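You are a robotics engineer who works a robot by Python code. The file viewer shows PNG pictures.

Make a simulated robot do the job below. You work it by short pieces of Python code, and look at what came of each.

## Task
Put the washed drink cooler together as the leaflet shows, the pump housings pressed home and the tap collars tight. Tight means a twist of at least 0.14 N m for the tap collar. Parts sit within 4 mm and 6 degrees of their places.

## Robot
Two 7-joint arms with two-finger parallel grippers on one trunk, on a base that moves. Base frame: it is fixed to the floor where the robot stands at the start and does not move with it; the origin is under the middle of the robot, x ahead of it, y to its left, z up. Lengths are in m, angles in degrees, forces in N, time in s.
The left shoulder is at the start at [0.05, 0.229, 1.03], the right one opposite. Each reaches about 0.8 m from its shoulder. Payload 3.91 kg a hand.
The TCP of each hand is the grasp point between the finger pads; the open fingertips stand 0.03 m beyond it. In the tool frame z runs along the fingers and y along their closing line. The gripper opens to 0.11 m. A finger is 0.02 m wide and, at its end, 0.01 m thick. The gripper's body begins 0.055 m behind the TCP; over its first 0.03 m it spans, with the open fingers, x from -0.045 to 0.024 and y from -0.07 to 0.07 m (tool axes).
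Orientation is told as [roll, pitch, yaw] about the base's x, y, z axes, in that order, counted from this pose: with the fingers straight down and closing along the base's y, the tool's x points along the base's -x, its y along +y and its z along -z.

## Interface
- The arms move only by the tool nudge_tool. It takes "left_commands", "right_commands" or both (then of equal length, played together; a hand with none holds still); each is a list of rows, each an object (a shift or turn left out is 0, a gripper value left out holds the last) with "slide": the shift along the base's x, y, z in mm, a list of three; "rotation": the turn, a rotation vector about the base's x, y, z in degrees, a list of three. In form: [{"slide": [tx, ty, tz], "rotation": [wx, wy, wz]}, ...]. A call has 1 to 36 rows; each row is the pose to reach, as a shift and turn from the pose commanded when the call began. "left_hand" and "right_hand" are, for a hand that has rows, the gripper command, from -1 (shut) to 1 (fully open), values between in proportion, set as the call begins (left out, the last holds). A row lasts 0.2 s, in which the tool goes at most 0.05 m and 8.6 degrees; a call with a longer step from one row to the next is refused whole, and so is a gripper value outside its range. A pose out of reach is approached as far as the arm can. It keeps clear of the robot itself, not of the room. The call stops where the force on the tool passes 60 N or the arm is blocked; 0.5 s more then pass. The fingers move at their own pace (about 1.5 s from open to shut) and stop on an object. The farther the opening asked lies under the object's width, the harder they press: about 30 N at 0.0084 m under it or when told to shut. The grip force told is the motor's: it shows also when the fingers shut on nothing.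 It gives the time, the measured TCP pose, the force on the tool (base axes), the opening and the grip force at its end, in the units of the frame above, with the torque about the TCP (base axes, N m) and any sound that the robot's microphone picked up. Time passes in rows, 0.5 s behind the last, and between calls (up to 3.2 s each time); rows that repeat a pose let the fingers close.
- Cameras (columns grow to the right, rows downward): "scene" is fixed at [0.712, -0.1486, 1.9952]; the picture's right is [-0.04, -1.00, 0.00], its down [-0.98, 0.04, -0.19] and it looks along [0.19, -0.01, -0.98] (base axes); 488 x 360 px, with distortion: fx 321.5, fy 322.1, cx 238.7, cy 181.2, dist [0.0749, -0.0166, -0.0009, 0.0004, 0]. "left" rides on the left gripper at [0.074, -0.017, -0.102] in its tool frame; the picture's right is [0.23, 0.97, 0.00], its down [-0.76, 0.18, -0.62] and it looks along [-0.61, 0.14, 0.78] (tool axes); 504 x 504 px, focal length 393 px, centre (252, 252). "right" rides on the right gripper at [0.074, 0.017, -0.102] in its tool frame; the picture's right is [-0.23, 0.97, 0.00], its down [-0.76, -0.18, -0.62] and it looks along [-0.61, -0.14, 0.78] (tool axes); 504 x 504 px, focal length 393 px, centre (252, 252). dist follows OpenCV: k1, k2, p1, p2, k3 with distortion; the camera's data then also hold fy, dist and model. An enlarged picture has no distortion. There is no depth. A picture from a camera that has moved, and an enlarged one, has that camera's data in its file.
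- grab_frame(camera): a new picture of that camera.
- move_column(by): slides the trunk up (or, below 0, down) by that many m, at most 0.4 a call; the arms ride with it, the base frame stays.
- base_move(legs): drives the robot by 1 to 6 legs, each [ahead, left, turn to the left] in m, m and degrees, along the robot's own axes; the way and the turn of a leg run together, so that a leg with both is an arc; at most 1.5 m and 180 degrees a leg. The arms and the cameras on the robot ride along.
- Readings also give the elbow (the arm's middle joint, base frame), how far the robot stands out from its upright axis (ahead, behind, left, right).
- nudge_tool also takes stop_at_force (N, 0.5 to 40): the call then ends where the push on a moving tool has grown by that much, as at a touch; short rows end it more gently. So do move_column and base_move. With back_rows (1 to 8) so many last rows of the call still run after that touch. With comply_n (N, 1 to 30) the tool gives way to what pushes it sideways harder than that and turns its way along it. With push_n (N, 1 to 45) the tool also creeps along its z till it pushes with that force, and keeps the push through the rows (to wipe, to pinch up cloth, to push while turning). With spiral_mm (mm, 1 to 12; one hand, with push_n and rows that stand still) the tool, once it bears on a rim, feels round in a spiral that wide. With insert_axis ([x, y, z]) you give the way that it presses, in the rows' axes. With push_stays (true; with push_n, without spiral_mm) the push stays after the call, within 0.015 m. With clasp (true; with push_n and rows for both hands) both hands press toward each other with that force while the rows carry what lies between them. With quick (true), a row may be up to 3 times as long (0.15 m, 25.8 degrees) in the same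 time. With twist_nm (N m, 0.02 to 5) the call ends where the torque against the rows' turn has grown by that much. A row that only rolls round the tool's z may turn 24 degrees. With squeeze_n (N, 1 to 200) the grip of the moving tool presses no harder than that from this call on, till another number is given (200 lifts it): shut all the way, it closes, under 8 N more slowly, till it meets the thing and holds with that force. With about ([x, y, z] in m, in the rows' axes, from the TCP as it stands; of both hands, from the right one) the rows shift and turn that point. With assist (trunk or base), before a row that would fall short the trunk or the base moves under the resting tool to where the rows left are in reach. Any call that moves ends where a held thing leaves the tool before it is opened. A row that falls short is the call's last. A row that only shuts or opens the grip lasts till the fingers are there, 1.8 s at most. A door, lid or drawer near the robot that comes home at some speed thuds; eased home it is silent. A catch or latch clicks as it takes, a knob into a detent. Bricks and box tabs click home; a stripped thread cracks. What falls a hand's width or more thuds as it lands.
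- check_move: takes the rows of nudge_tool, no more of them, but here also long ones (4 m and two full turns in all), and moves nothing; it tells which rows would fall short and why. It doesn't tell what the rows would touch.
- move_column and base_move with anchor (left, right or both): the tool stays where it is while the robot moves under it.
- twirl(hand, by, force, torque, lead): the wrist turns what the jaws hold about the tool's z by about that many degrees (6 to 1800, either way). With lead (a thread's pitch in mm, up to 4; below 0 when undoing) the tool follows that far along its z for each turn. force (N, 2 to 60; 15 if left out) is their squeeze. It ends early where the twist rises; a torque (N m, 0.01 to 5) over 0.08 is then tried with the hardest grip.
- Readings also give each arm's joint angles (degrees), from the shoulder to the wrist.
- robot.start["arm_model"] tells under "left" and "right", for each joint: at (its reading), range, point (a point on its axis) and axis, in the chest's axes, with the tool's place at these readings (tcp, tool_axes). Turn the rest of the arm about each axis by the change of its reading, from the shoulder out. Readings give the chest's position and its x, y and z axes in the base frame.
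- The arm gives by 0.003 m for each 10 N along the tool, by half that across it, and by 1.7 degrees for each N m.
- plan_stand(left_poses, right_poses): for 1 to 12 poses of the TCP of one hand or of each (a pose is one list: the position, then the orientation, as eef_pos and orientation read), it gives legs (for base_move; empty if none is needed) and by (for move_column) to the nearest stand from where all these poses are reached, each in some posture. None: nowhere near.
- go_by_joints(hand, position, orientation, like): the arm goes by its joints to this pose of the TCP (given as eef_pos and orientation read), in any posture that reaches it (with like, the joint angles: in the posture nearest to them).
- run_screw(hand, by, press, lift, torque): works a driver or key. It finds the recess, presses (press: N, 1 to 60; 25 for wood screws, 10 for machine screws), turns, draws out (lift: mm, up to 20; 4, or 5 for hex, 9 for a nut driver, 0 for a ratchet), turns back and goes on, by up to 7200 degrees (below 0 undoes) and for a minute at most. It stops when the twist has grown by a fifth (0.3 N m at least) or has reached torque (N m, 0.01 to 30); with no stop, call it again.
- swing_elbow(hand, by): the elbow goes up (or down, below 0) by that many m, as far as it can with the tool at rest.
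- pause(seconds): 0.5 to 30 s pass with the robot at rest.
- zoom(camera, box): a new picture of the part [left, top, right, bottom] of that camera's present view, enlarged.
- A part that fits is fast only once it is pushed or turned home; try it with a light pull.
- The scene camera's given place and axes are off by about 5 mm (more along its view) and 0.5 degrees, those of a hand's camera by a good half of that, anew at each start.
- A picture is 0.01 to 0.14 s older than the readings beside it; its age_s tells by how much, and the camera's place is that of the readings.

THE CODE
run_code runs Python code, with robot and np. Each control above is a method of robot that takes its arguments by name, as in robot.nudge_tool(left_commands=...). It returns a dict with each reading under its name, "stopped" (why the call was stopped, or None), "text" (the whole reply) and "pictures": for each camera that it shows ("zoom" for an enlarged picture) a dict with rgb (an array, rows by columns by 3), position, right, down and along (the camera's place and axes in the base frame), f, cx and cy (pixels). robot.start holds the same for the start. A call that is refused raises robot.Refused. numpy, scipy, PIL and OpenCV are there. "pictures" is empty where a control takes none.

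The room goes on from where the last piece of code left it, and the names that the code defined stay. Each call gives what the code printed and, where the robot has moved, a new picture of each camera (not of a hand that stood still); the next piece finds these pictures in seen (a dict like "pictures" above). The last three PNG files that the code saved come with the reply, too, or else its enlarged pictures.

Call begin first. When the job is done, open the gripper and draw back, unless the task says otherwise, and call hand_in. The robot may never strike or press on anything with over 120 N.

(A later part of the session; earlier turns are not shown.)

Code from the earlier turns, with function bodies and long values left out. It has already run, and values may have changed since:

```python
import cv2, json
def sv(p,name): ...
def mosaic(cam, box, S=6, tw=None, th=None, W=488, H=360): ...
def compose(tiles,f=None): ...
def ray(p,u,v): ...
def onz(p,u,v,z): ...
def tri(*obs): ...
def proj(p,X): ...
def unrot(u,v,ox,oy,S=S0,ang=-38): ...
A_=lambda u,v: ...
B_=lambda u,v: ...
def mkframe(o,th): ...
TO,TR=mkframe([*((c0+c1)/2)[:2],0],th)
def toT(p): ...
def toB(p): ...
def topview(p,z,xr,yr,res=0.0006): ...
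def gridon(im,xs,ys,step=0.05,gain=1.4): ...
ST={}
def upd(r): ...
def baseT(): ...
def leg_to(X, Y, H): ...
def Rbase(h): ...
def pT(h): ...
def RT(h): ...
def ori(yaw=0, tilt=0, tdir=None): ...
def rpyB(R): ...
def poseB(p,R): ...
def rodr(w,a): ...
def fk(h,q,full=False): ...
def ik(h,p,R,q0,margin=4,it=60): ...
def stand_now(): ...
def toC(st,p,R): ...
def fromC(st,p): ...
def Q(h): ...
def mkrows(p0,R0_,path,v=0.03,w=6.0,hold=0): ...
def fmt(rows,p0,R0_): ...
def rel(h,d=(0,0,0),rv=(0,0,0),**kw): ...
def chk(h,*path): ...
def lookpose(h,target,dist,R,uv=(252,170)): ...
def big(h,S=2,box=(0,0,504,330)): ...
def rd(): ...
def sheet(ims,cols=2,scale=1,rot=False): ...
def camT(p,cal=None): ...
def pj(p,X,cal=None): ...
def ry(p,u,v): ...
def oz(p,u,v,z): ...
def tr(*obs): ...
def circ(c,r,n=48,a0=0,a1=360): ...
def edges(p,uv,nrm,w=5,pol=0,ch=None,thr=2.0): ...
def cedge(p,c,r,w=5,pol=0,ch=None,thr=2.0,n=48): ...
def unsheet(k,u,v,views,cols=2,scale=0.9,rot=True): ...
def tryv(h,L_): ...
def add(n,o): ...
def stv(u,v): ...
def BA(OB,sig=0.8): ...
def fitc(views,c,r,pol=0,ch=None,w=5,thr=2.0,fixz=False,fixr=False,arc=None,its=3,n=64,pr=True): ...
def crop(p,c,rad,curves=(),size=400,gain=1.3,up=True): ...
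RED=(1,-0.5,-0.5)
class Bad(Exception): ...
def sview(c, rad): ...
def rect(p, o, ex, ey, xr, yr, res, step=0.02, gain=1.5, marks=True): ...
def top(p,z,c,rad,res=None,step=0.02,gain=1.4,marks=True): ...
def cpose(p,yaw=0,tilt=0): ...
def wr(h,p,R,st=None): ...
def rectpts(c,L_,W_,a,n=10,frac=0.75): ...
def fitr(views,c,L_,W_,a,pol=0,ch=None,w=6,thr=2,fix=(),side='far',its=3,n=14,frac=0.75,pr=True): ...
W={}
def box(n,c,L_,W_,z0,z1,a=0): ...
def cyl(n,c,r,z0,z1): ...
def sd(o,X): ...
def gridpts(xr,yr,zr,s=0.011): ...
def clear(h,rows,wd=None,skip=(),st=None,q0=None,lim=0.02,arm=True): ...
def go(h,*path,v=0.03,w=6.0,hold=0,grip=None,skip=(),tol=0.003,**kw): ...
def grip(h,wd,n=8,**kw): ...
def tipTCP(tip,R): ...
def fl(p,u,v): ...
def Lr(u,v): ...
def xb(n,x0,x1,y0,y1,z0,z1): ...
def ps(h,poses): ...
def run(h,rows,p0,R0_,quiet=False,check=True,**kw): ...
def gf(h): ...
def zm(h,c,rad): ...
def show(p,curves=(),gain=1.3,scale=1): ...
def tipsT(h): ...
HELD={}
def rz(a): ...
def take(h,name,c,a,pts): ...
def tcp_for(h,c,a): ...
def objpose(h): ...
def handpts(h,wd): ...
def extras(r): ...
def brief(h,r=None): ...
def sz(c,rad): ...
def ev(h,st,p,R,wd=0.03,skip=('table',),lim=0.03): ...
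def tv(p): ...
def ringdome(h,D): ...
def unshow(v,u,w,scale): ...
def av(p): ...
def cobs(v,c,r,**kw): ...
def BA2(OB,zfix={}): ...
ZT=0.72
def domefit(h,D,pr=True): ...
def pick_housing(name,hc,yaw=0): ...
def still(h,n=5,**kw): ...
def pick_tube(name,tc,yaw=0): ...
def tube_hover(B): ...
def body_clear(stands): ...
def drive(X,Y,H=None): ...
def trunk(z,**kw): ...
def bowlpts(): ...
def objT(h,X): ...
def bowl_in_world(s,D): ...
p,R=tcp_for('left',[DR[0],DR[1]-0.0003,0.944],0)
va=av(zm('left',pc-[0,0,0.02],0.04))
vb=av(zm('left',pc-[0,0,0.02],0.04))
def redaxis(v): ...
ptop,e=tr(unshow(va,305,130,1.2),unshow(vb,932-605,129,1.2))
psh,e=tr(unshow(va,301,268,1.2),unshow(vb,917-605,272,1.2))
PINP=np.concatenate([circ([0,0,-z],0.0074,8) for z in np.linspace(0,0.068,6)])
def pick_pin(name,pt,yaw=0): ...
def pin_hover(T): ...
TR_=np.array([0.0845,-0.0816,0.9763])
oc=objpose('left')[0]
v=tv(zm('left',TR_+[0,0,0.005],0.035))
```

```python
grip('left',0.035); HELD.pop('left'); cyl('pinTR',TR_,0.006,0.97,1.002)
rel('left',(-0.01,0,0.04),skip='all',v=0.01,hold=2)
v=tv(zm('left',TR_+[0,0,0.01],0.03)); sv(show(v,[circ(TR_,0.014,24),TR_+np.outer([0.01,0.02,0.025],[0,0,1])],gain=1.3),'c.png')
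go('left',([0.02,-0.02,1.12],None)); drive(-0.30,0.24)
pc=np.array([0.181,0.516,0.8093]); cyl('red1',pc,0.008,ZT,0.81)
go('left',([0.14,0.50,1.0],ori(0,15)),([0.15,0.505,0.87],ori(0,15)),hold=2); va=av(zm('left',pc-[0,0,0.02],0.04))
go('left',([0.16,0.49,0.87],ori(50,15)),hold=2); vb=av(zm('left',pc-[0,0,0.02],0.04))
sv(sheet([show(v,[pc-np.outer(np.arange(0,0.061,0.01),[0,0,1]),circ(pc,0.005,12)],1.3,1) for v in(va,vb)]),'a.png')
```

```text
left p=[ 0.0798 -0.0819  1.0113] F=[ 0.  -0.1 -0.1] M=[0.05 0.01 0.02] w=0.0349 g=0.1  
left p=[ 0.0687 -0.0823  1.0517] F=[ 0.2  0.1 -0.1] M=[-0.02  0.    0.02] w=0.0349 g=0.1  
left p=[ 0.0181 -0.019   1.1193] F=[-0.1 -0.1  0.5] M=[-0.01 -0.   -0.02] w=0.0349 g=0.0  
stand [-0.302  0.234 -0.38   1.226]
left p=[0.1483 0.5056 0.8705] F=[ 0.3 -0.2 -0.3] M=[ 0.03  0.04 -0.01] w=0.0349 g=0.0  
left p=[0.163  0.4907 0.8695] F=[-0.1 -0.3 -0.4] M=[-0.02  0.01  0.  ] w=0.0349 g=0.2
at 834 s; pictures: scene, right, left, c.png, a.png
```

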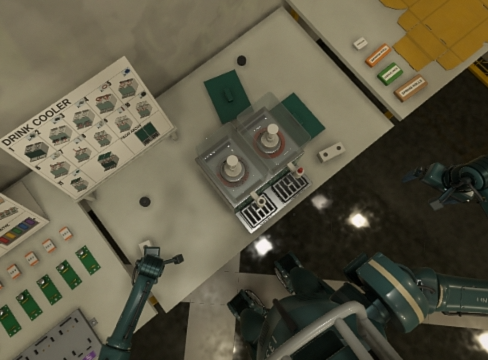

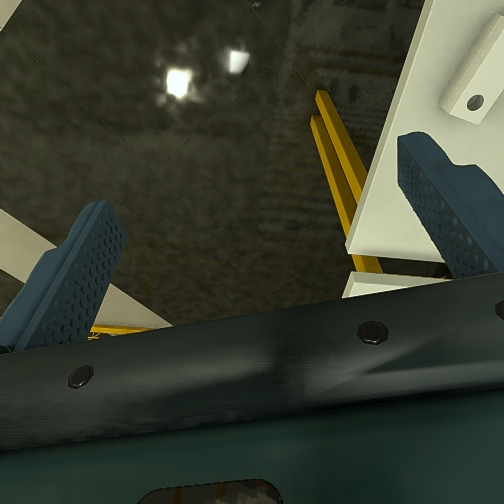

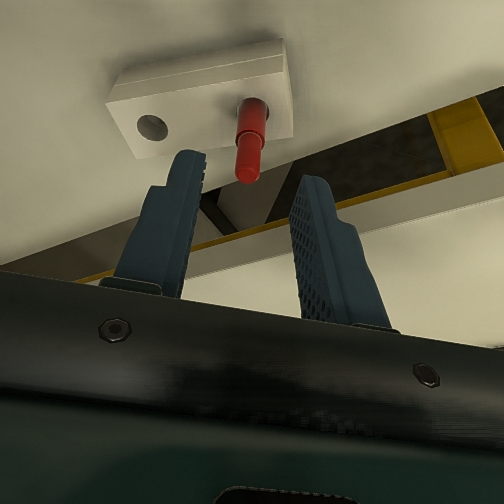

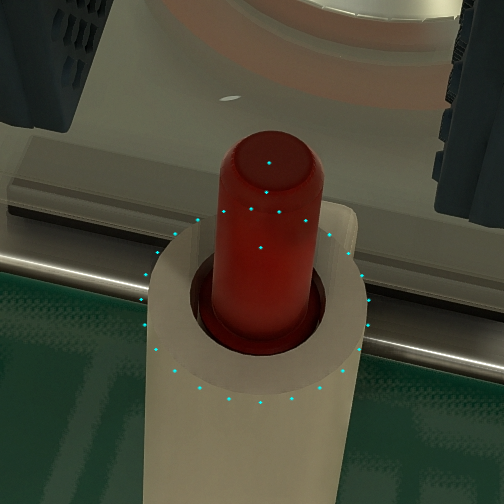

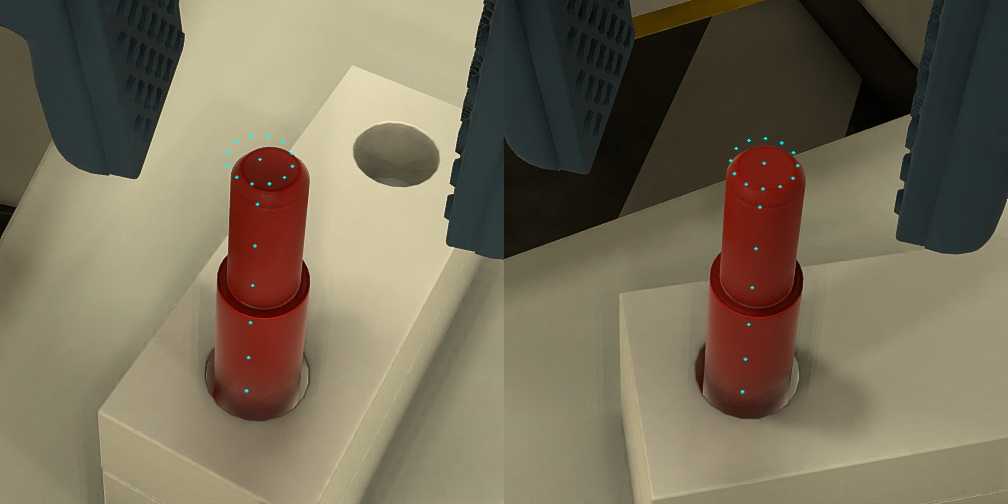

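```python
ptop,e=tr(unshow(va,270,168,1),unshow(vb,765-504,168,1)); print(ptop,e); ptop[2]=0.8093
go('left',([0.16,0.505,0.88],ori(0,15)))
pick_pin('red1',ptop)
go('left',(pT('left')+[0,0,0.08],None),([0.06,0.42,1.10],None)); drive(-0.33,-0.12)
TL=np.array([0.085,0.079,0.9768]); b,s,oc=pin_hover(TL)
```

```text
[0.1801 0.5143 0.8096] [0.5 0.5]
left p=[0.1584 0.5049 0.8798] F=[ 0.1 -0.3  0.8] M=[ 0.02 -0.03 -0.01] w=0.0349 g=0.0  
left p=[0.1754 0.516  0.8581] F=[ 0.5 -0.3 -0.6] M=[0.01 0.   0.  ] w=0.0349 g=0.0  
circle [0.1804 0.5154 0.7828 0.0074] n [34] med px 0.31
off [0.0003 0.0011 0.    ]
left p=[0.1739 0.5132 0.8194] F=[-0.4 -0.7 -0.1] M=[-0.02  0.    0.03] w=0.0349 g=0.0  
left p=[0.1738 0.5134 0.8192] F=[ 0.  -0.1 -0.1] M=[0.   0.02 0.  ] w=0.0106 g=20.7  
left p=[0.1754 0.5138 0.8596] F=[-0.3 -0.3 -0.2] M=[0.01 0.   0.02] w=0.0106 g=21.1  
left p=[0.0583 0.4195 1.0997] F=[-0.1 -1.  -0.3] M=[-0.01 -0.02  0.02] w=0.0106 g=21.4  
stand [-0.328 -0.121 -0.18   1.229]
[0.0792 0.079  1.0758] (0.31, 0.031)
left p=[0.0787 0.0788 1.0765] F=[ 0.  -0.2 -0.6] M=[ 0.02  0.03 -0.02] w=0.0106 g=21.0  
circle [0.0853 0.0779 0.9768 0.0083] n [34] med px 0.07
circle [0.0847 0.0778 0.978  0.0083] n [34] med px 0.01
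circle [0.084  0.0791 1.0409 0.0075] n [24] med px 0.04
[0.0845 0.0788 1.0665]
at 852 s; pictures: scene, right, left, b.png, a.png
```

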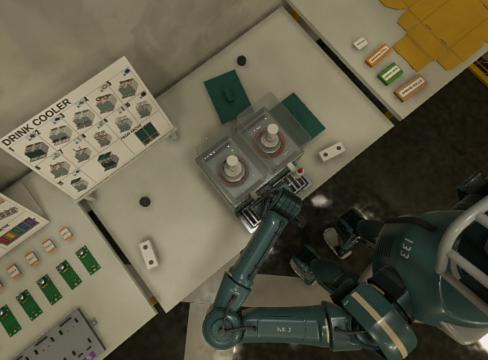

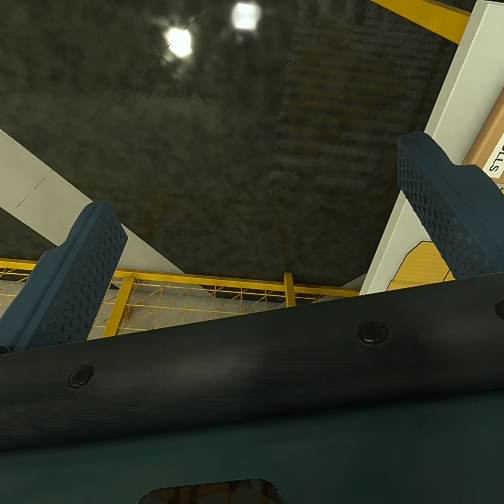

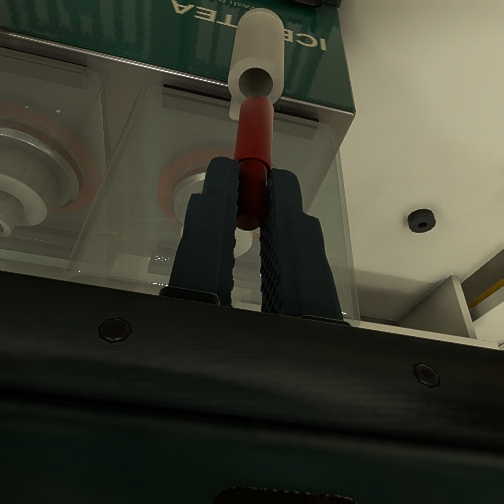

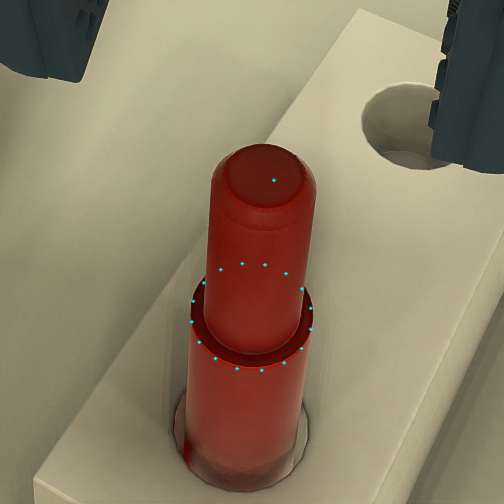

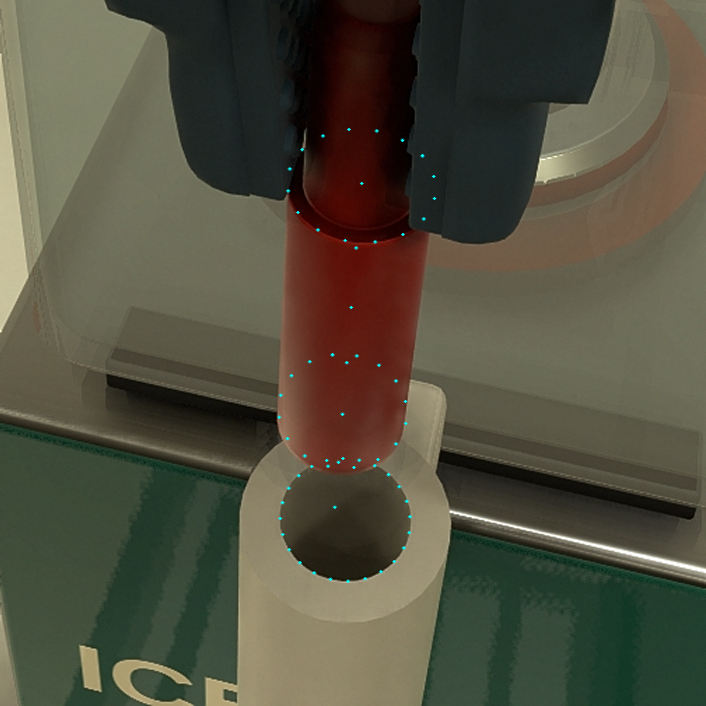

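```python
rel('left',(0.0008,-0.0013,-0.014),v=0.005,skip='all',quiet=True,hold=1)
r=rel('left',(0,0,-0.06),v=0.002,stop_at_force=2.5,skip='all'); oc=objpose('left')[0]; print(oc,'end z',oc[2]-0.067,'tip',tipsT('left')[:,2].min())
assert oc[2]<1.004
grip('left',0.035); HELD.pop('left'); cyl('pinTL',TL,0.006,0.97,1.002)
rel('left',(-0.01,0,0.04),skip='all',v=0.01,hold=2)
v=tv(zm('left',TL+[0,0,0.01],0.03)); sv(show(v,[circ(TL,0.014,24),TL+np.outer([0.01,0.02,0.025],[0,0,1])],gain=1.3),'c.png')
go('left',([0.03,0.15,1.13],None),grip=0.07); drive(-0.31,0.24); drive(-0.31,0.24,-25); drive(-0.27,0.24)
cc=np.array([0.386,0.405,ZT])
go('left',([0.30,0.40,1.0],ori(0,25)),([0.34,0.405,0.81],ori(0,30)),hold=2); va=av(zm('left',cc+[0,0,0.01],0.035))
go('left',([0.37,0.42,0.83],ori(-50,0)),hold=2); vb=av(zm('left',cc+[0,0,0.01],0.035))
sv(sheet([show(v,[circ(cc+[0,0,0.02],0.021,12),circ(cc,0.021,12)],2.2,1.2) for v in(va,vb)]),'a.png')
```

```text
left p=[0.0804 0.0789 1.011 ] F=[-0.6 -0.9  0.3] M=[-0.05  0.02 -0.01] w=0.0106 g=21.3 STOP stopped in row 27 (left hand): the force on the tool changed by as much as was asked 
[0.0862 0.0789 1.001 ] end z 0.9340222907072566 tip 0.9794163412379547
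left p=[0.0804 0.0789 1.011 ] F=[-0.  -0.2  0. ] M=[-0.02 -0.02  0.03] w=0.0349 g=0.1  
left p=[0.0708 0.0791 1.0515] F=[ 0.1  0.1 -0. ] M=[-0.01  0.01  0.  ] w=0.0349 g=0.2  
left p=[0.0301 0.1499 1.1304] F=[0.6 0.3 0.4] M=[-0.02 -0.04  0.  ] w=0.0699 g=0.1  
stand [-0.311  0.245 -0.28   1.228]
stand [ -0.308   0.242 -24.38    1.228]
stand [ -0.275   0.241 -24.88    1.228]
left p=[0.3385 0.4059 0.8088] F=[ 0.5  0.  -0.2] M=[ 0.01 -0.03  0.02] w=0.0699 g=0.0  
left p=[0.3701 0.4201 0.8316] F=[ 0.3 -0.3 -0.2] M=[ 0.02  0.01 -0.03] w=0.0699 g=0.0
at 877 s; pictures: scene, right, left, c.png, a.png
```

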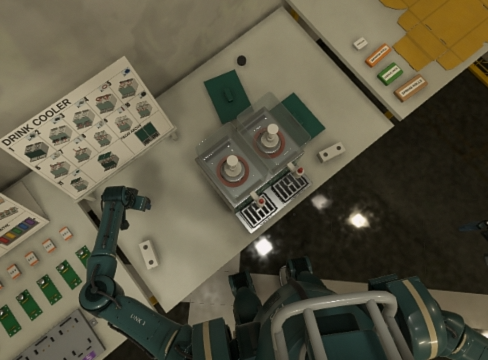

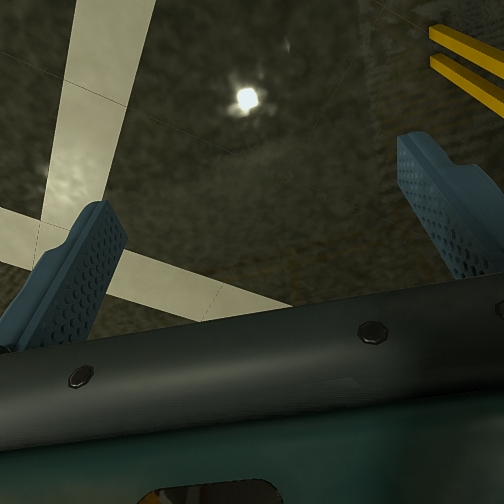

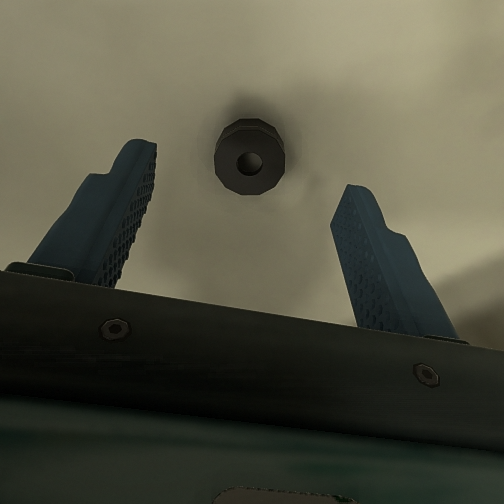

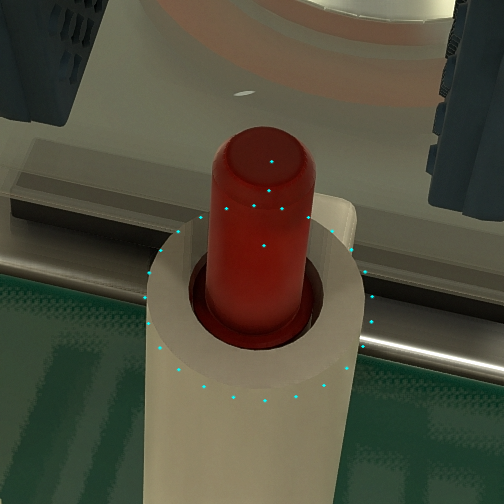

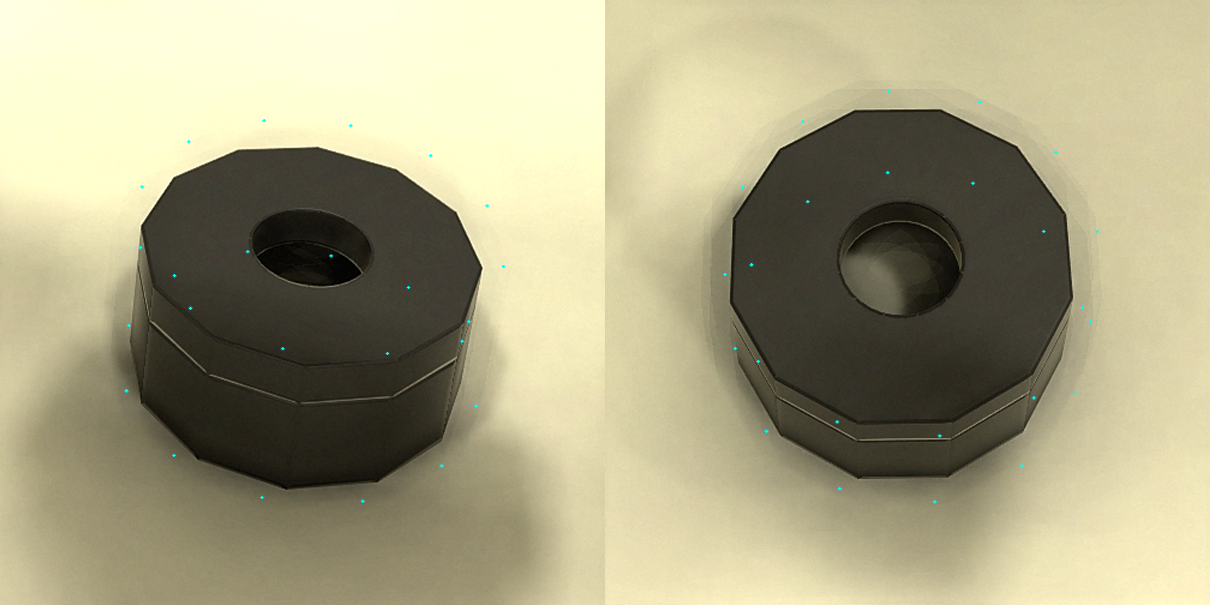

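```python
ct,e=tr(unshow(va,312,248,1.2),unshow(vb,901-605,259,1.2)); print(ct,e)
vs_=np.array([oz(*unshow(vb,u-605,w,1.2),ct[2]) for u,w in[(855,111),(940,110),(1016,147),(1065,214),(1072,298),(780,150),(734,217),(731,302)]])-ct
print(np.hypot(vs_[:,0],vs_[:,1]),np.degrees(np.arctan2(vs_[:,1],vs_[:,0]))%30)
a0=np.degrees(np.angle(np.exp(12j*np.arctan2(vs_[:,1],vs_[:,0])).mean()))/12; yaw=(a0+15+15)%30-15; print('flat yaw',yaw)
COLP=np.concatenate([circ([0,0,z],0.02,12) for z in(0,0.018)])
def pick_collar(name,cc,yaw,tilt=30):
    R=ori(yaw,tilt); g=tipTCP(np.array([*cc[:2],ZT])+rz(yaw)@[0.005,0,0.0065],R)
    go('left',(g+[0,0,0.045],R),hold=2,grip=0.056)
    v=tv(zm('left',[*cc[:2],ZT+0.012],0.03)); s=fitc([v],[*cc[:2],ZT+0.018],0.0071,w=14,fixz=True,fixr=True,thr=0.5); s=fitc([v],s[:3],0.0071,w=4,fixz=True,thr=0.5)
    sv(show(v,[circ(s[:3],s[3],16),circ(s[:3],0.0198,12,yaw+15,yaw+375)],2),'b.png')
    d=np.r_[s[:2]-cc[:2],0]; print('off',d); assert np.linalg.norm(d)<0.004
    r=go('left',(g+d*0.7+[0,0,0.02],R),(g+d*0.7,R),v=0.005,stop_at_force=3,skip=(name,'table'),hold=1); assert not r['stopped']
    grip('left',0,squeeze_n=20)
    HELD['left']=dict(n=name,c=R.T@(np.array([*cc[:2],ZT])-g),R=R.T@rz(yaw),pts=COLP); W.pop(name)
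    rel('left',(0,0,0.03),skip='all',v=0.01,hold=3)
cyl('col1',ct,0.02,ZT,0.738)
go('left',([0.35,0.41,0.84],ori(yaw,30)))
pick_collar('col1',ct,yaw)
oc=objpose('left')[0]; v=tv(zm('left',oc+[0,0,0.01],0.03)); s=fitc([v],oc+[0,0,0.018],0.0071,w=10,fixr=True,thr=0.5); print(oc)
sv(show(v,[circ(oc+[0,0,0.018],0.0071,16),circ(oc+[0,0,0.018],0.0198,12,yaw+15,yaw+375),circ(oc,0.0198,12,yaw+15,yaw+375)],2,1.2),'a.png')
```

```text
[0.3876 0.4054 0.7357] [0.3 0.3]
[0.0203 0.0203 0.0202 0.02   0.0198 0.0201 0.0199 0.0196] [ 7.9948  8.7761  9.4844 10.0227  9.7618  7.6256  6.8289  7.5665]
flat yaw -6.492424103401184
left p=[0.3497 0.4084 0.8403] F=[ 0.3 -0.2  0.4] M=[ 0.   -0.03  0.  ] w=0.0699 g=0.0  
left p=[0.3781 0.4071 0.7966] F=[ 0.7  0.1 -0.6] M=[ 0.04 -0.01  0.  ] w=0.0557 g=0.1  
circle [0.3845 0.4057 0.738  0.0069] n [60] med px 0.33
circle [0.3845 0.4057 0.738  0.0069] n [59] med px 0.25
off [-0.0031  0.0003  0.    ]
left p=[0.3756 0.4068 0.7525] F=[-0.2  0.   0.2] M=[ 0.04 -0.04  0.  ] w=0.0557 g=0.0  
left p=[0.3755 0.4067 0.7524] F=[-0.1  0.   0.1] M=[0.02 0.02 0.01] w=0.0383 g=17.2  
left p=[0.3741 0.4073 0.7829] F=[-0.2  0.3  0. ] M=[-0.    0.01  0.04] w=0.0383 g=18.0  
circle [0.389  0.4065 0.7642 0.0071] n [62] med px 0.24
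[0.3839 0.4063 0.7504]
at 886 s; pictures: scene, left, b.png, a.png
```

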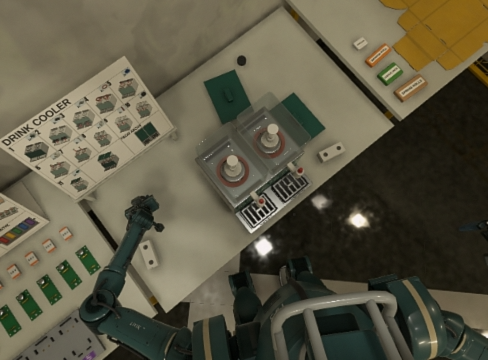

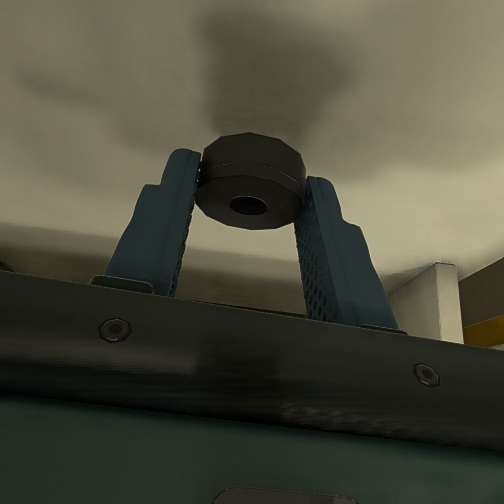

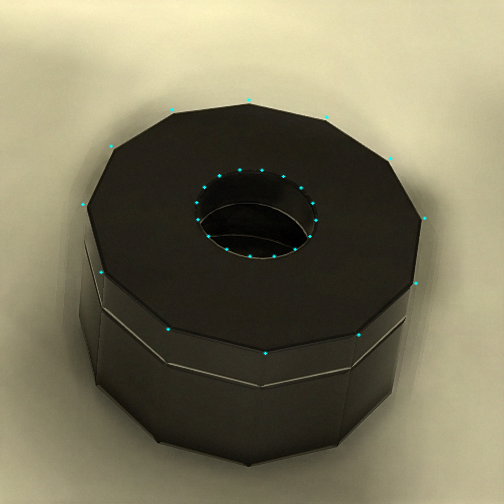

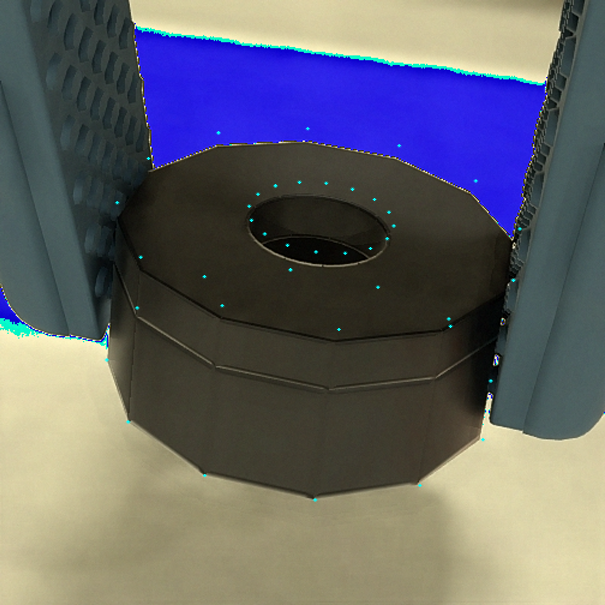

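```python
_show=show
def show(p,curves=(),gain=1.3,scale=1): return _show(p,curves,float(gain),scale)
s=fitc([v],oc+[0,0,0.016],0.007,w=10,fixz=True,thr=0.5); d=np.r_[s[:2]-oc[:2],0]; print(d)
HELD['left']['c']+=RT('left').T@d; print(HELD['left']['c'])
go('left',([0.33,0.41,0.95],None),([0.12,0.38,1.12],ori(-20,30)),skip=('table',))
drive(-0.37,0.24); drive(-0.37,-0.10,0)
TL=np.array([0.0853,0.0786,0.977])
for a in(60,45,0,-45,-60):
    p,R=tcp_for('left',[TL[0],TL[1],0.965],a); print(a,wr('left',p,R),clear('left',[(p,R)],wd=0.05,skip=('tapL','pinTL')))
p,R=tcp_for('left',[TL[0],TL[1],1.015],0)
go('left',([p[0]-0.03,p[1],1.10],R),(p,R),hold=3)
oc=objpose('left')[0]; v=tv(zm('left',TL+[0,0,0.025],0.04)); print(oc)
b=fitc([v],TL,0.0083,pol=1,w=14,fixr=True,fixz=True,arc='near'); b2=fitc([v],b[:3],0.0083,pol=1,w=4,fixr=True,arc='near')
sv(show(v,[circ(b[:3],0.0083,16),circ(oc+[0,0,0.016],0.007,16),oc-np.outer(np.arange(0,0.041,0.01),[0,0,1])],1.6,1.3),'a.png')
```

```text
circle [0.385  0.4064 0.7664 0.0069] n [61] med px 0.25
[0.0011 0.0001 0.    ]
[0.0067 0.0003 0.0337]
Traceback (most recent call last):
  File "code113", line 6, in <module>
    go('left',([0.33,0.41,0.95],None),([0.12,0.38,1.12],ori(-20,30)),skip=('table',))
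    ~~^^^^^^^^^^^^^^^^^^^^^^^^^^^^^^^^^^^^^^^^^^^^^^^^^^^^^^^^^^^^^^^^^^^^^^^^^^^^^^^
  File "code24", line 59, in go
    return run(h,rows,p0,R0_,**kw)
  File "code30", line 10, in run
    if 'every row is in reach' not in c['text']: raise Bad(c['text'])
                                                 ^^^^^^^^^^^^^^^^^^^^
Bad: left hand would fall short: row 14, 15, 16 (row 14: joint 4 at its end (1 is at the shoulder); short by 0.029 m and 1.0 degrees; the last pose is in reach with the trunk moved by -0.1 m; with assist the robot looks for a place from which the rows are in reach)
at 886 s; pictures: scene
```

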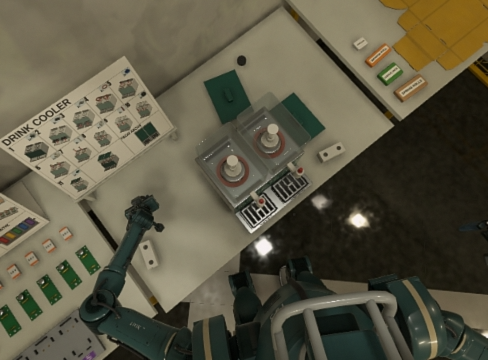

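```python
go('left',([0.33,0.41,0.95],None),([0.28,0.38,1.10],ori(-20,30)),skip=('table',))
drive(-0.42,0.24); drive(-0.42,0.24,0); drive(-0.42,-0.12)
TL=np.array([0.0853,0.0786,0.977])
for a in(60,45,0,-45,-60):
    p,R=tcp_for('left',[TL[0],TL[1],0.965],a); print(a,wr('left',p,R),clear('left',[(p,R)],wd=0.05,skip=('tapL','pinTL')))
p,R=tcp_for('left',[TL[0],TL[1],1.015],0)
go('left',([p[0]-0.01,p[1],1.10],R),(p,R),hold=3)
oc=objpose('left')[0]; v=tv(zm('left',TL+[0,0,0.025],0.04)); print(oc)
b=fitc([v],TL,0.0083,pol=1,w=14,fixr=True,fixz=True,arc='near'); b2=fitc([v],b[:3],0.0083,pol=1,w=4,fixr=True,arc='near')
sv(show(v,[circ(b[:3],0.0083,16),circ(oc+[0,0,0.016],0.007,16),oc-np.outer(np.arange(0,0.041,0.01),[0,0,1])],1.6,1.3),'a.png')
```

```text
left p=[0.2797 0.3794 1.0975] F=[-0.4  0.6  0.2] M=[-0.03  0.02 -0.02] w=0.0383 g=17.7  
stand [ -0.419   0.239 -24.78    1.228]
stand [-0.415  0.244  0.12   1.228]
stand [-0.419 -0.127  0.62   1.229]
60 (0.425, -0.067) {('fing', 'bwL1'): 0.0085, ('body', 'bwL1'): 0.0055, ('body', 'bwL3'): 0.0158}
45 (0.4, -0.067) {('fing', 'bwL1'): 0.0117, ('body', 'bwL1'): 0.0183}
0 (0.358, -0.067) {}
-45 (0.39, -0.067) {('fing', 'bwL1'): 0.0121, ('body', 'bwL1'): 0.0187}
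-60 (0.414, -0.067) {('fing', 'bwL1'): 0.009, ('body', 'bwL1'): 0.006, ('body', 'bwL2'): 0.0168}
left p=[0.0761 0.0811 1.0465] F=[ 0.3 -0.2 -0.4] M=[-0.01  0.02  0.04] w=0.0383 g=17.6  
[0.0873 0.0814 1.0141]
circle [0.0863 0.0804 0.977  0.0083] n [34] med px 0.06
circle [0.0866 0.0804 0.9767 0.0083] n [34] med px 0.04
at 898 s; pictures: scene, right, left, a.png
```

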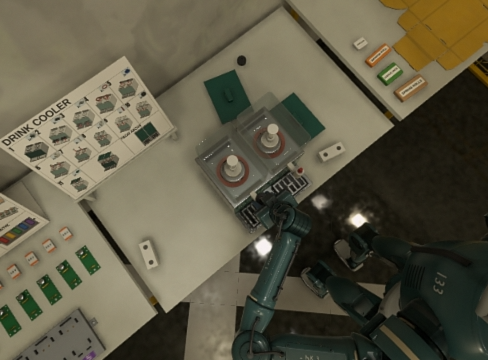

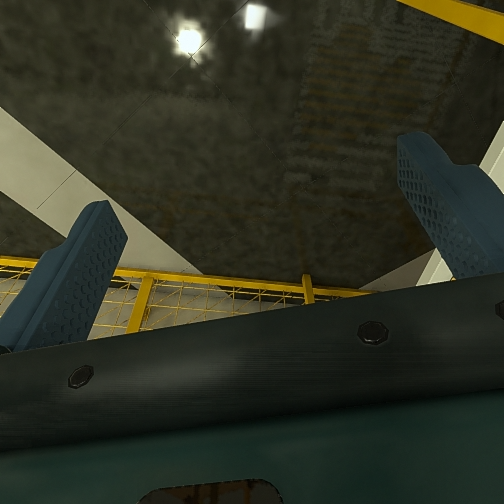

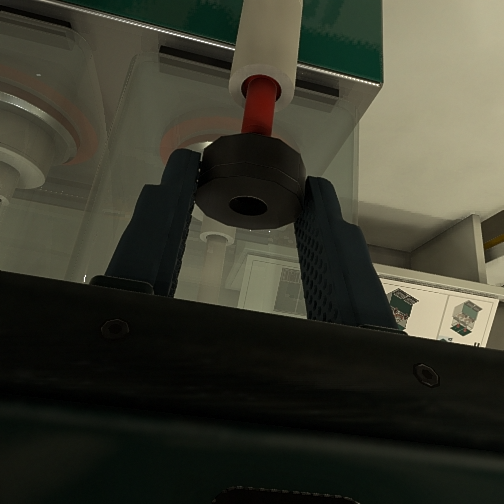

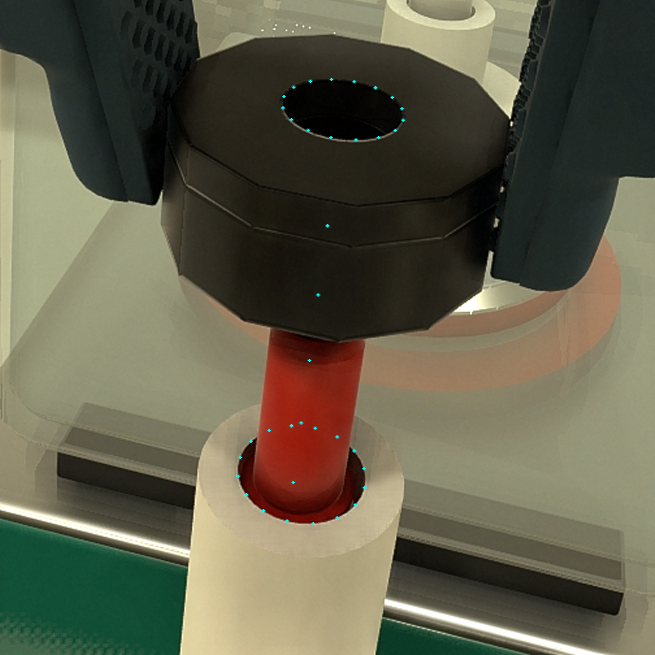

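```python
rel('left',(-0.0009,-0.001,-0.006),v=0.005,skip='all',quiet=True,hold=1)
r=rel('left',(0,0,-0.05),v=0.002,stop_at_force=2.5,skip='all'); oc=objpose('left')[0]; print(oc)
still('left',4)
v=tv(zm('left',TL+[0,0,0.005],0.035)); sv(show(v,[circ(oc+[0,0,0.016],0.007,16)],1.6,1.2),'a.png')
```

```text
left p=[0.0734 0.08   1.0055] F=[-0.7  0.5  0.5] M=[ 0.09 -0.   -0.02] w=0.0383 g=17.7 STOP stopped in row 21 (left hand): the force on the tool changed by as much as was asked 
[0.0846 0.0803 0.9731]
left p=[0.0734 0.08   1.0055] F=[ 0.2 -0.4  0.4] M=[ 0.09 -0.02 -0.01] w=0.0383 g=17.4
at 905 s; pictures: scene, left, a.png
```

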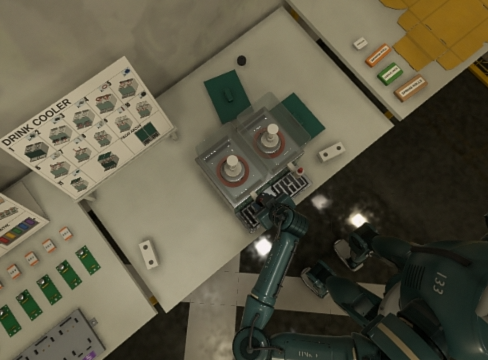

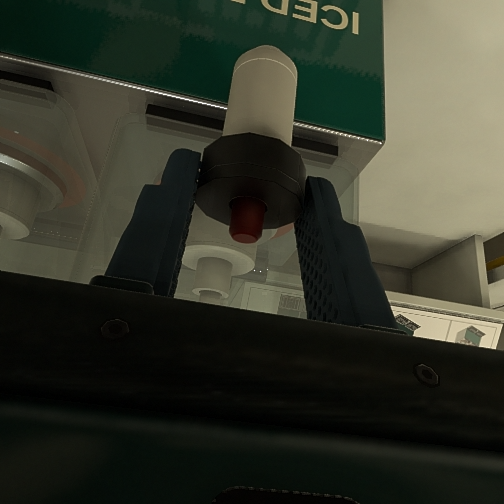

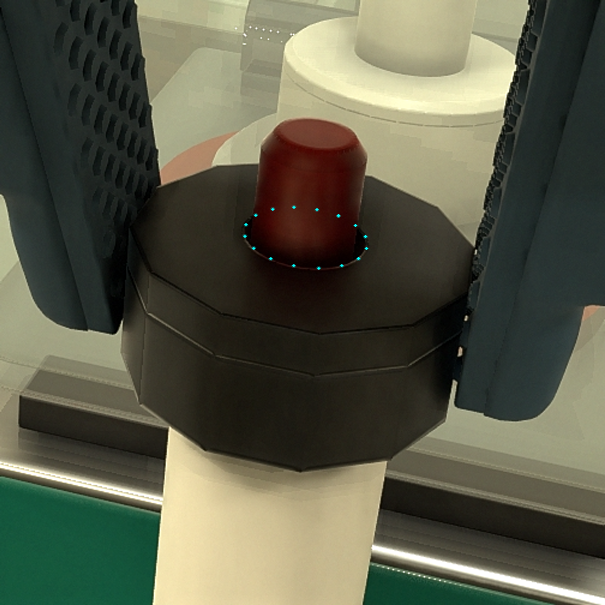

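```python
def axm(h):
    r=ST; F=TR.T@np.array(r[h+'_contact_force']); M=TR.T@np.array(r[h+'_moment']); c=RT(h)@HELD[h]['c']
    return float(M[2]+np.cross(-c,F)[2])
def turn(h,deg,dz=0,step=3,hold=0,quiet=False,**kw):
    p0,R=pT(h),RT(h); c=R@HELD[h]['c']; n=int(np.ceil(abs(deg)/step)); rows=[]
    for t in np.arange(1,n+1)/n: Rz=rz(deg*t); rows.append((p0+c-Rz@c+[0,0,dz*t],Rz@R))
    rows+=[rows[-1]]*hold
    r=run(h,rows,p0,R,quiet=True,**kw)
    if not quiet:
        Ro=objpose(h)[1]; print(f"  yaw {np.degrees(np.arctan2(Ro[1,0],Ro[0,0])):.1f} c={objpose(h)[0]} F={np.round(TR.T@np.array(ST[h+'_contact_force']),1)} Mz={axm(h):.2f} w={ST[h+'_gripper_width']}")
    return r
def hyaw(h): Ro=objpose(h)[1]; return float(np.degrees(np.arctan2(Ro[1,0],Ro[0,0])))
def gq(h,wd,n=3,**kw): return upd(robot.nudge_tool(**{h+'_commands':[{}]*n,h+'_hand':float(np.clip(wd/0.055-1,-1,1))},**kw))
gq('left',0,squeeze_n=12)
rel('left',(0,0,-0.001),skip='all',hold=2)
r=turn('left',-45,-0.0004,step=3,hold=2,twist_nm=0.12)
v=tv(zm('left',TL+[0,0,0.005],0.035)); sv(show(v,[],1.6,1),'a.png')
```

```text
left p=[0.0736 0.0799 1.0055] F=[-2.   0.5  1.9] M=[0.18 0.04 0.03] w=0.0383 g=12.0  
  yaw -44.7 c=[0.0857 0.0788 0.9718] F=[ 0.7 -1.   1.6] Mz=-0.01 w=0.0383
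at 909 s; pictures: scene, left, a.png
```

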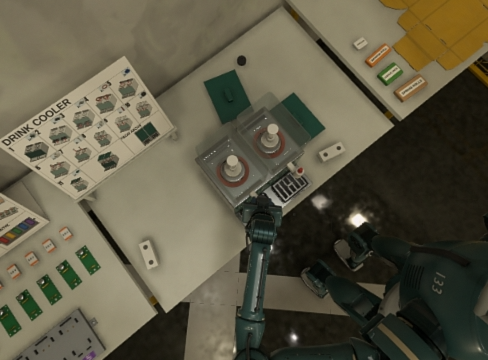

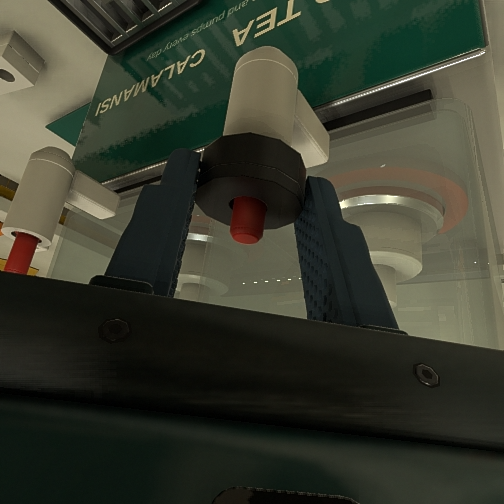

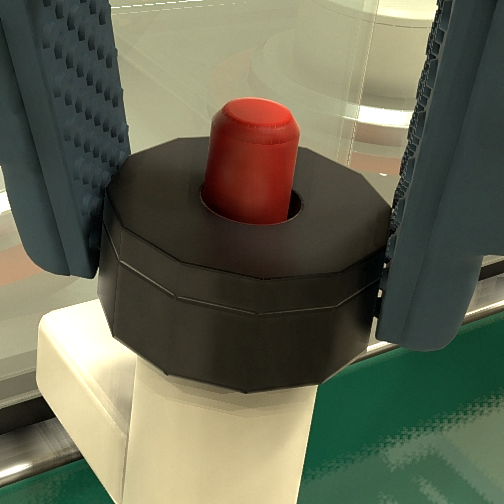

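```python
def protr(h):
    oc=objpose(h)[0]; v=tv(zm(h,oc+[0,0,0.018],0.03)); im=v['rgb'].astype(float); m=(im[...,0]>1.8*im[...,1]+6)
    n,lab,stt,cen=cv2.connectedComponentsWithStats(m.astype(np.uint8)); u0,v0=pj(v,oc+[0,0,0.022]); k=lab[int(v0),int(u0)]
    ys,xs=np.nonzero(lab==k); a=pj(v,oc+[0,0,0.016]); b=pj(v,oc+[0,0,0.026]); dirn=(b-a)/np.linalg.norm(b-a); t=(np.c_[xs,ys]-a)@dirn/np.linalg.norm(b-a)*10
    return round(float(np.percentile(t,99.9)-np.percentile(t,0.1)),2),v
def stroke(h,deg=90,dz=-0.0006,step=4,tw=0.10):
    gq(h,0.048); rel(h,(0,0,0.001),skip='all',quiet=True)
    turn(h,deg,0,step=7.5,hold=2,quiet=True)
    gq(h,0,n=1,squeeze_n=12); gq(h,0,n=2)
    rel(h,(0,0,-0.001),skip='all',quiet=True,hold=1)
    r=turn(h,-deg,dz,step=step,hold=2,twist_nm=tw); print('   red length',protr(h)[0]); return r
print(protr('left')[0])
for i in range(2):
    r=stroke('left')
    if r['stopped']: break
sv(show(protr('left')[1],[],1.6,1),'a.png')
```

```text
18.54
  yaw -44.7 c=[0.0848 0.079  0.9709] F=[-0.5  0.6  0.2] Mz=-0.04 w=0.0383
   red length 19.03
  yaw -45.2 c=[0.0845 0.0794 0.97  ] F=[-0.3 -1.4  2.5] Mz=0.00 w=0.0382
   red length 19.6
at 932 s; pictures: scene, a.png
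```

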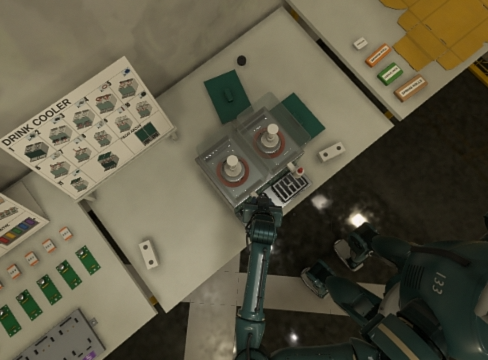

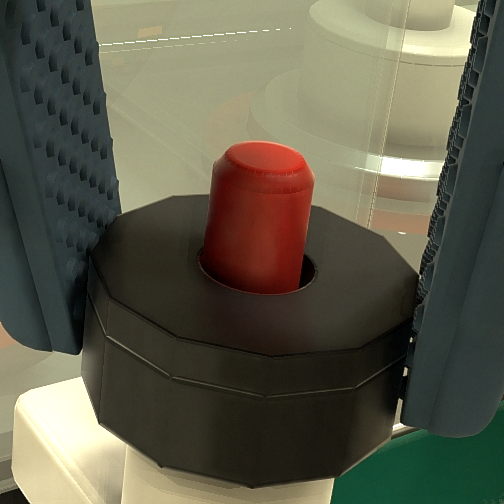

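```python
for i in range(12):
    r=stroke('left')
    if r['stopped'] or abs(axm('left'))>0.09: break
print(r['text'].split('stops so far')[-1]); sv(show(protr('left')[1],[],1.6,1),'a.png')
```

```text
yaw -44.8 c=[0.0847 0.0786 0.9701] F=[-0.1 -0.3  3.6] Mz=0.01 w=0.0383
   red length 20.15
  yaw -44.6 c=[0.0848 0.0774 0.9699] F=[ 0.5 -0.3  4.5] Mz=-0.00 w=0.0387
   red length 20.51
  yaw -44.6 c=[0.0852 0.0781 0.969 ] F=[ 1.2 -1.5  2.2] Mz=0.03 w=0.0384
   red length 21.16
  yaw -44.7 c=[0.0845 0.078  0.968 ] F=[ 0.6 -1.3  3.1] Mz=0.06 w=0.0383
   red length 21.52
  yaw -45.0 c=[0.0844 0.0779 0.9668] F=[ 0.4 -1.   3.1] Mz=0.04 w=0.0386
   red length 22.1
  yaw -45.0 c=[0.0833 0.078  0.9668] F=[-0.6 -1.   2.8] Mz=0.04 w=0.0385
   red length 22.62
  yaw -44.7 c=[0.0851 0.0768 0.9663] F=[-0.5 -0.1  2.8] Mz=-0.05 w=0.0387
   red length 23.05
  yaw -44.7 c=[0.0852 0.0777 0.9657] F=[ 0.  -0.6  2.8] Mz=0.05 w=0.0384
   red length 23.74
  yaw -45.1 c=[0.0846 0.0767 0.9655] F=[ 1.  -0.3  2.7] Mz=0.01 w=0.0384
   red length 24.21
left p=[0.0731 0.0747 0.9968] F=[-0.1 -0.8  1.2] M=[ 0.01  0.   -0.15] w=0.0384 g=11.4 STOP stopped in row 9 (left hand): the torque grew by the amount asked 
  yaw 14.4 c=[0.0839 0.0777 0.9643] F=[-0.1 -0.8  1.2] Mz=-0.14 w=0.0384
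   red length 23.24
: 1
stopped in row 9 (left hand): the torque grew by the amount asked; the commanded pose is now the measured one
at 1047 s; pictures: scene, left, a.png
```

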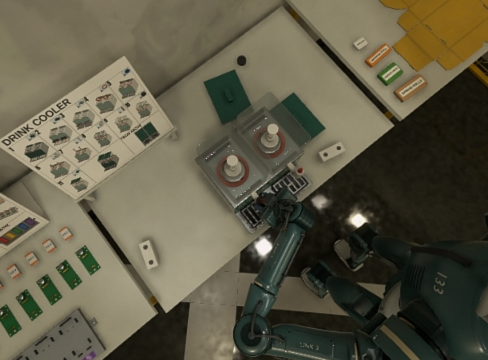

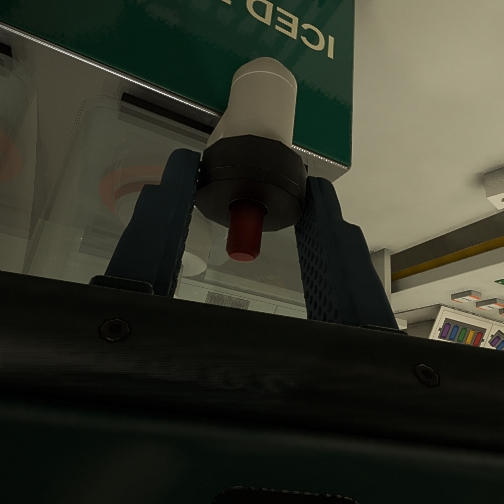

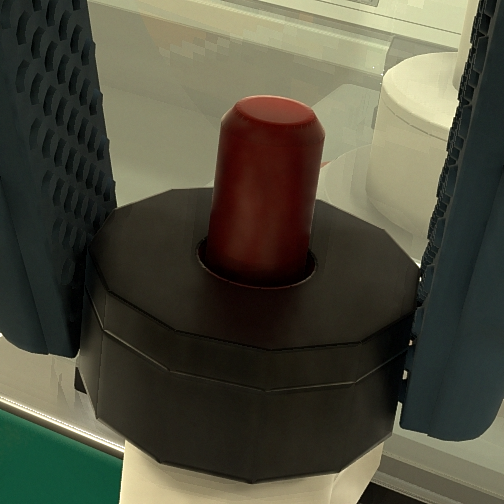

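```python
def meanM(h,n=4):
    m=[]
    for i in range(n): upd(robot.nudge_tool(**{h+'_commands':[{}]})); m.append(axm(h))
    return float(np.mean(m))
gq('left',0,n=2,squeeze_n=20); print('start',round(meanM('left'),3),hyaw('left'))
for i in range(10):
    turn('left',-0.5 if i<3 else -1,0,step=0.25 if i<3 else 0.5,hold=1,quiet=True); m=meanM('left',3); print(i,round(hyaw('left'),1),round(m,3),np.round(TR.T@np.array(ST['left_contact_force']),1),extras(ST))
    if m>0.19: break
```

```text
start -0.133 14.719993007523371
0 14.7 -0.03 [ 0.1  0.1 -0.3] []
1 14.2 0.146 [ 0.5  0.  -0.1] []
2 13.8 0.155 [-0.3 -0.3  0.7] []
3 12.9 0.136 [-0.9  0.8  1. ] []
4 11.8 0.169 [0.2 1.2 0.6] []
5 11.0 0.191 [1.  1.2 1.1] []
at 1058 s; pictures: scene, left
```

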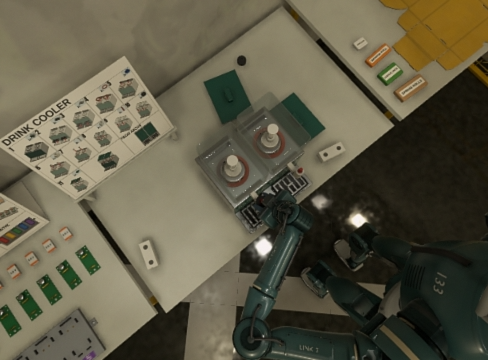

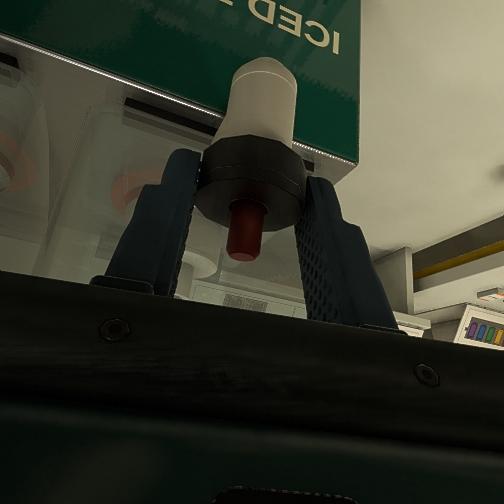

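```python
m=meanM('left',10); print(round(m,3))
for i in range(4):
    if m>0.205: break
    turn('left',-1.5,0,step=0.5,hold=1,quiet=True); m=meanM('left',8); print(i,round(hyaw('left'),1),round(m,3),extras(ST))
```

```text
0.183
0 9.4 0.211 []
at 1065 s; pictures: scene
```

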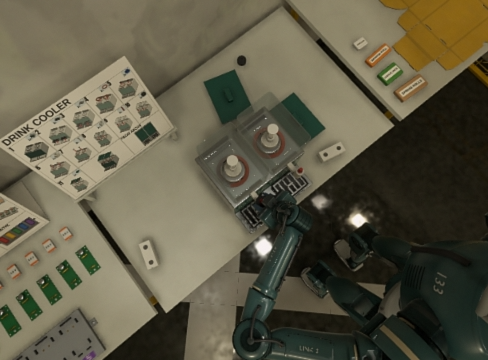

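```python
grip('left',0.052); HELD.pop('left'); cyl('colL',TL,0.02,0.964,0.981)
rel('left',-0.03*RT('left')[:,2]+[0,0,0.03],skip='all',v=0.012)
c2=oz(*stv(1334,128),0.736); print(c2); cyl('col2',c2,0.02,ZT,0.736)
for yaw in(0,15):
    R=ori(yaw,30); g=tipTCP(np.array([*c2[:2],ZT])+rz(yaw)@[0.005,0,0.0065],R)
    for st in((-0.255,-0.42,-70,1.11),(-0.255,-0.47,-70,1.10)): ev('left',st,g,R,skip=('table','col2'),lim=0.08)
```

```text
left p=[0.0722 0.0767 0.9973] F=[0.3 0.2 0.2] M=[0.01 0.01 0.  ] w=0.052 g=0.1  
left p=[0.0581 0.0747 1.0539] F=[-0.1 -0.9  0.2] M=[ 0.02 -0.01  0.  ] w=0.052 g=0.2  
[ 0.6252 -0.2752  0.736 ]
[ -0.255  -0.42  -70.      1.11 ] (0.587, -0.193) q [  73.   88. -145.   40.  162.  -22.   -7.] e 0 elb [ 0.27 -0.3   1.09] {('fing', 'lid2'): 0.022, ('body', 'lid2'): 0.0552, ('body', 'lidh2'): 0.0788}
[ -0.255  -0.47  -70.      1.1  ] (0.596, -0.183) q [ 142.  112. -145.   33.   84.  -43.    2.] e 0 elb [ 0.23 -0.29  1.01] {('fing', 'lid2'): 0.022, ('body', 'lid2'): 0.0552, ('body', 'lidh2'): 0.0788, ('upper', 'bwR3'): 0.0788}
[ -0.255  -0.42  -70.      1.11 ] (0.586, -0.193) q [  77.   87. -145.   41.  132.  -24.   33.] e 0 elb [ 0.28 -0.31  1.09] {('fing', 'lid2'): 0.0242, ('body', 'lid2'): 0.0595}
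[ -0.255  -0.47  -70.      1.1  ] (0.592, -0.183) q [  69.   88. -145.   36.  155.  -25.   13.] e 0 elb [ 0.27 -0.35  1.08] {('fing', 'lid2'): 0.0242, ('body', 'lid2'): 0.0595}
at 1068 s; pictures: scene, left
```

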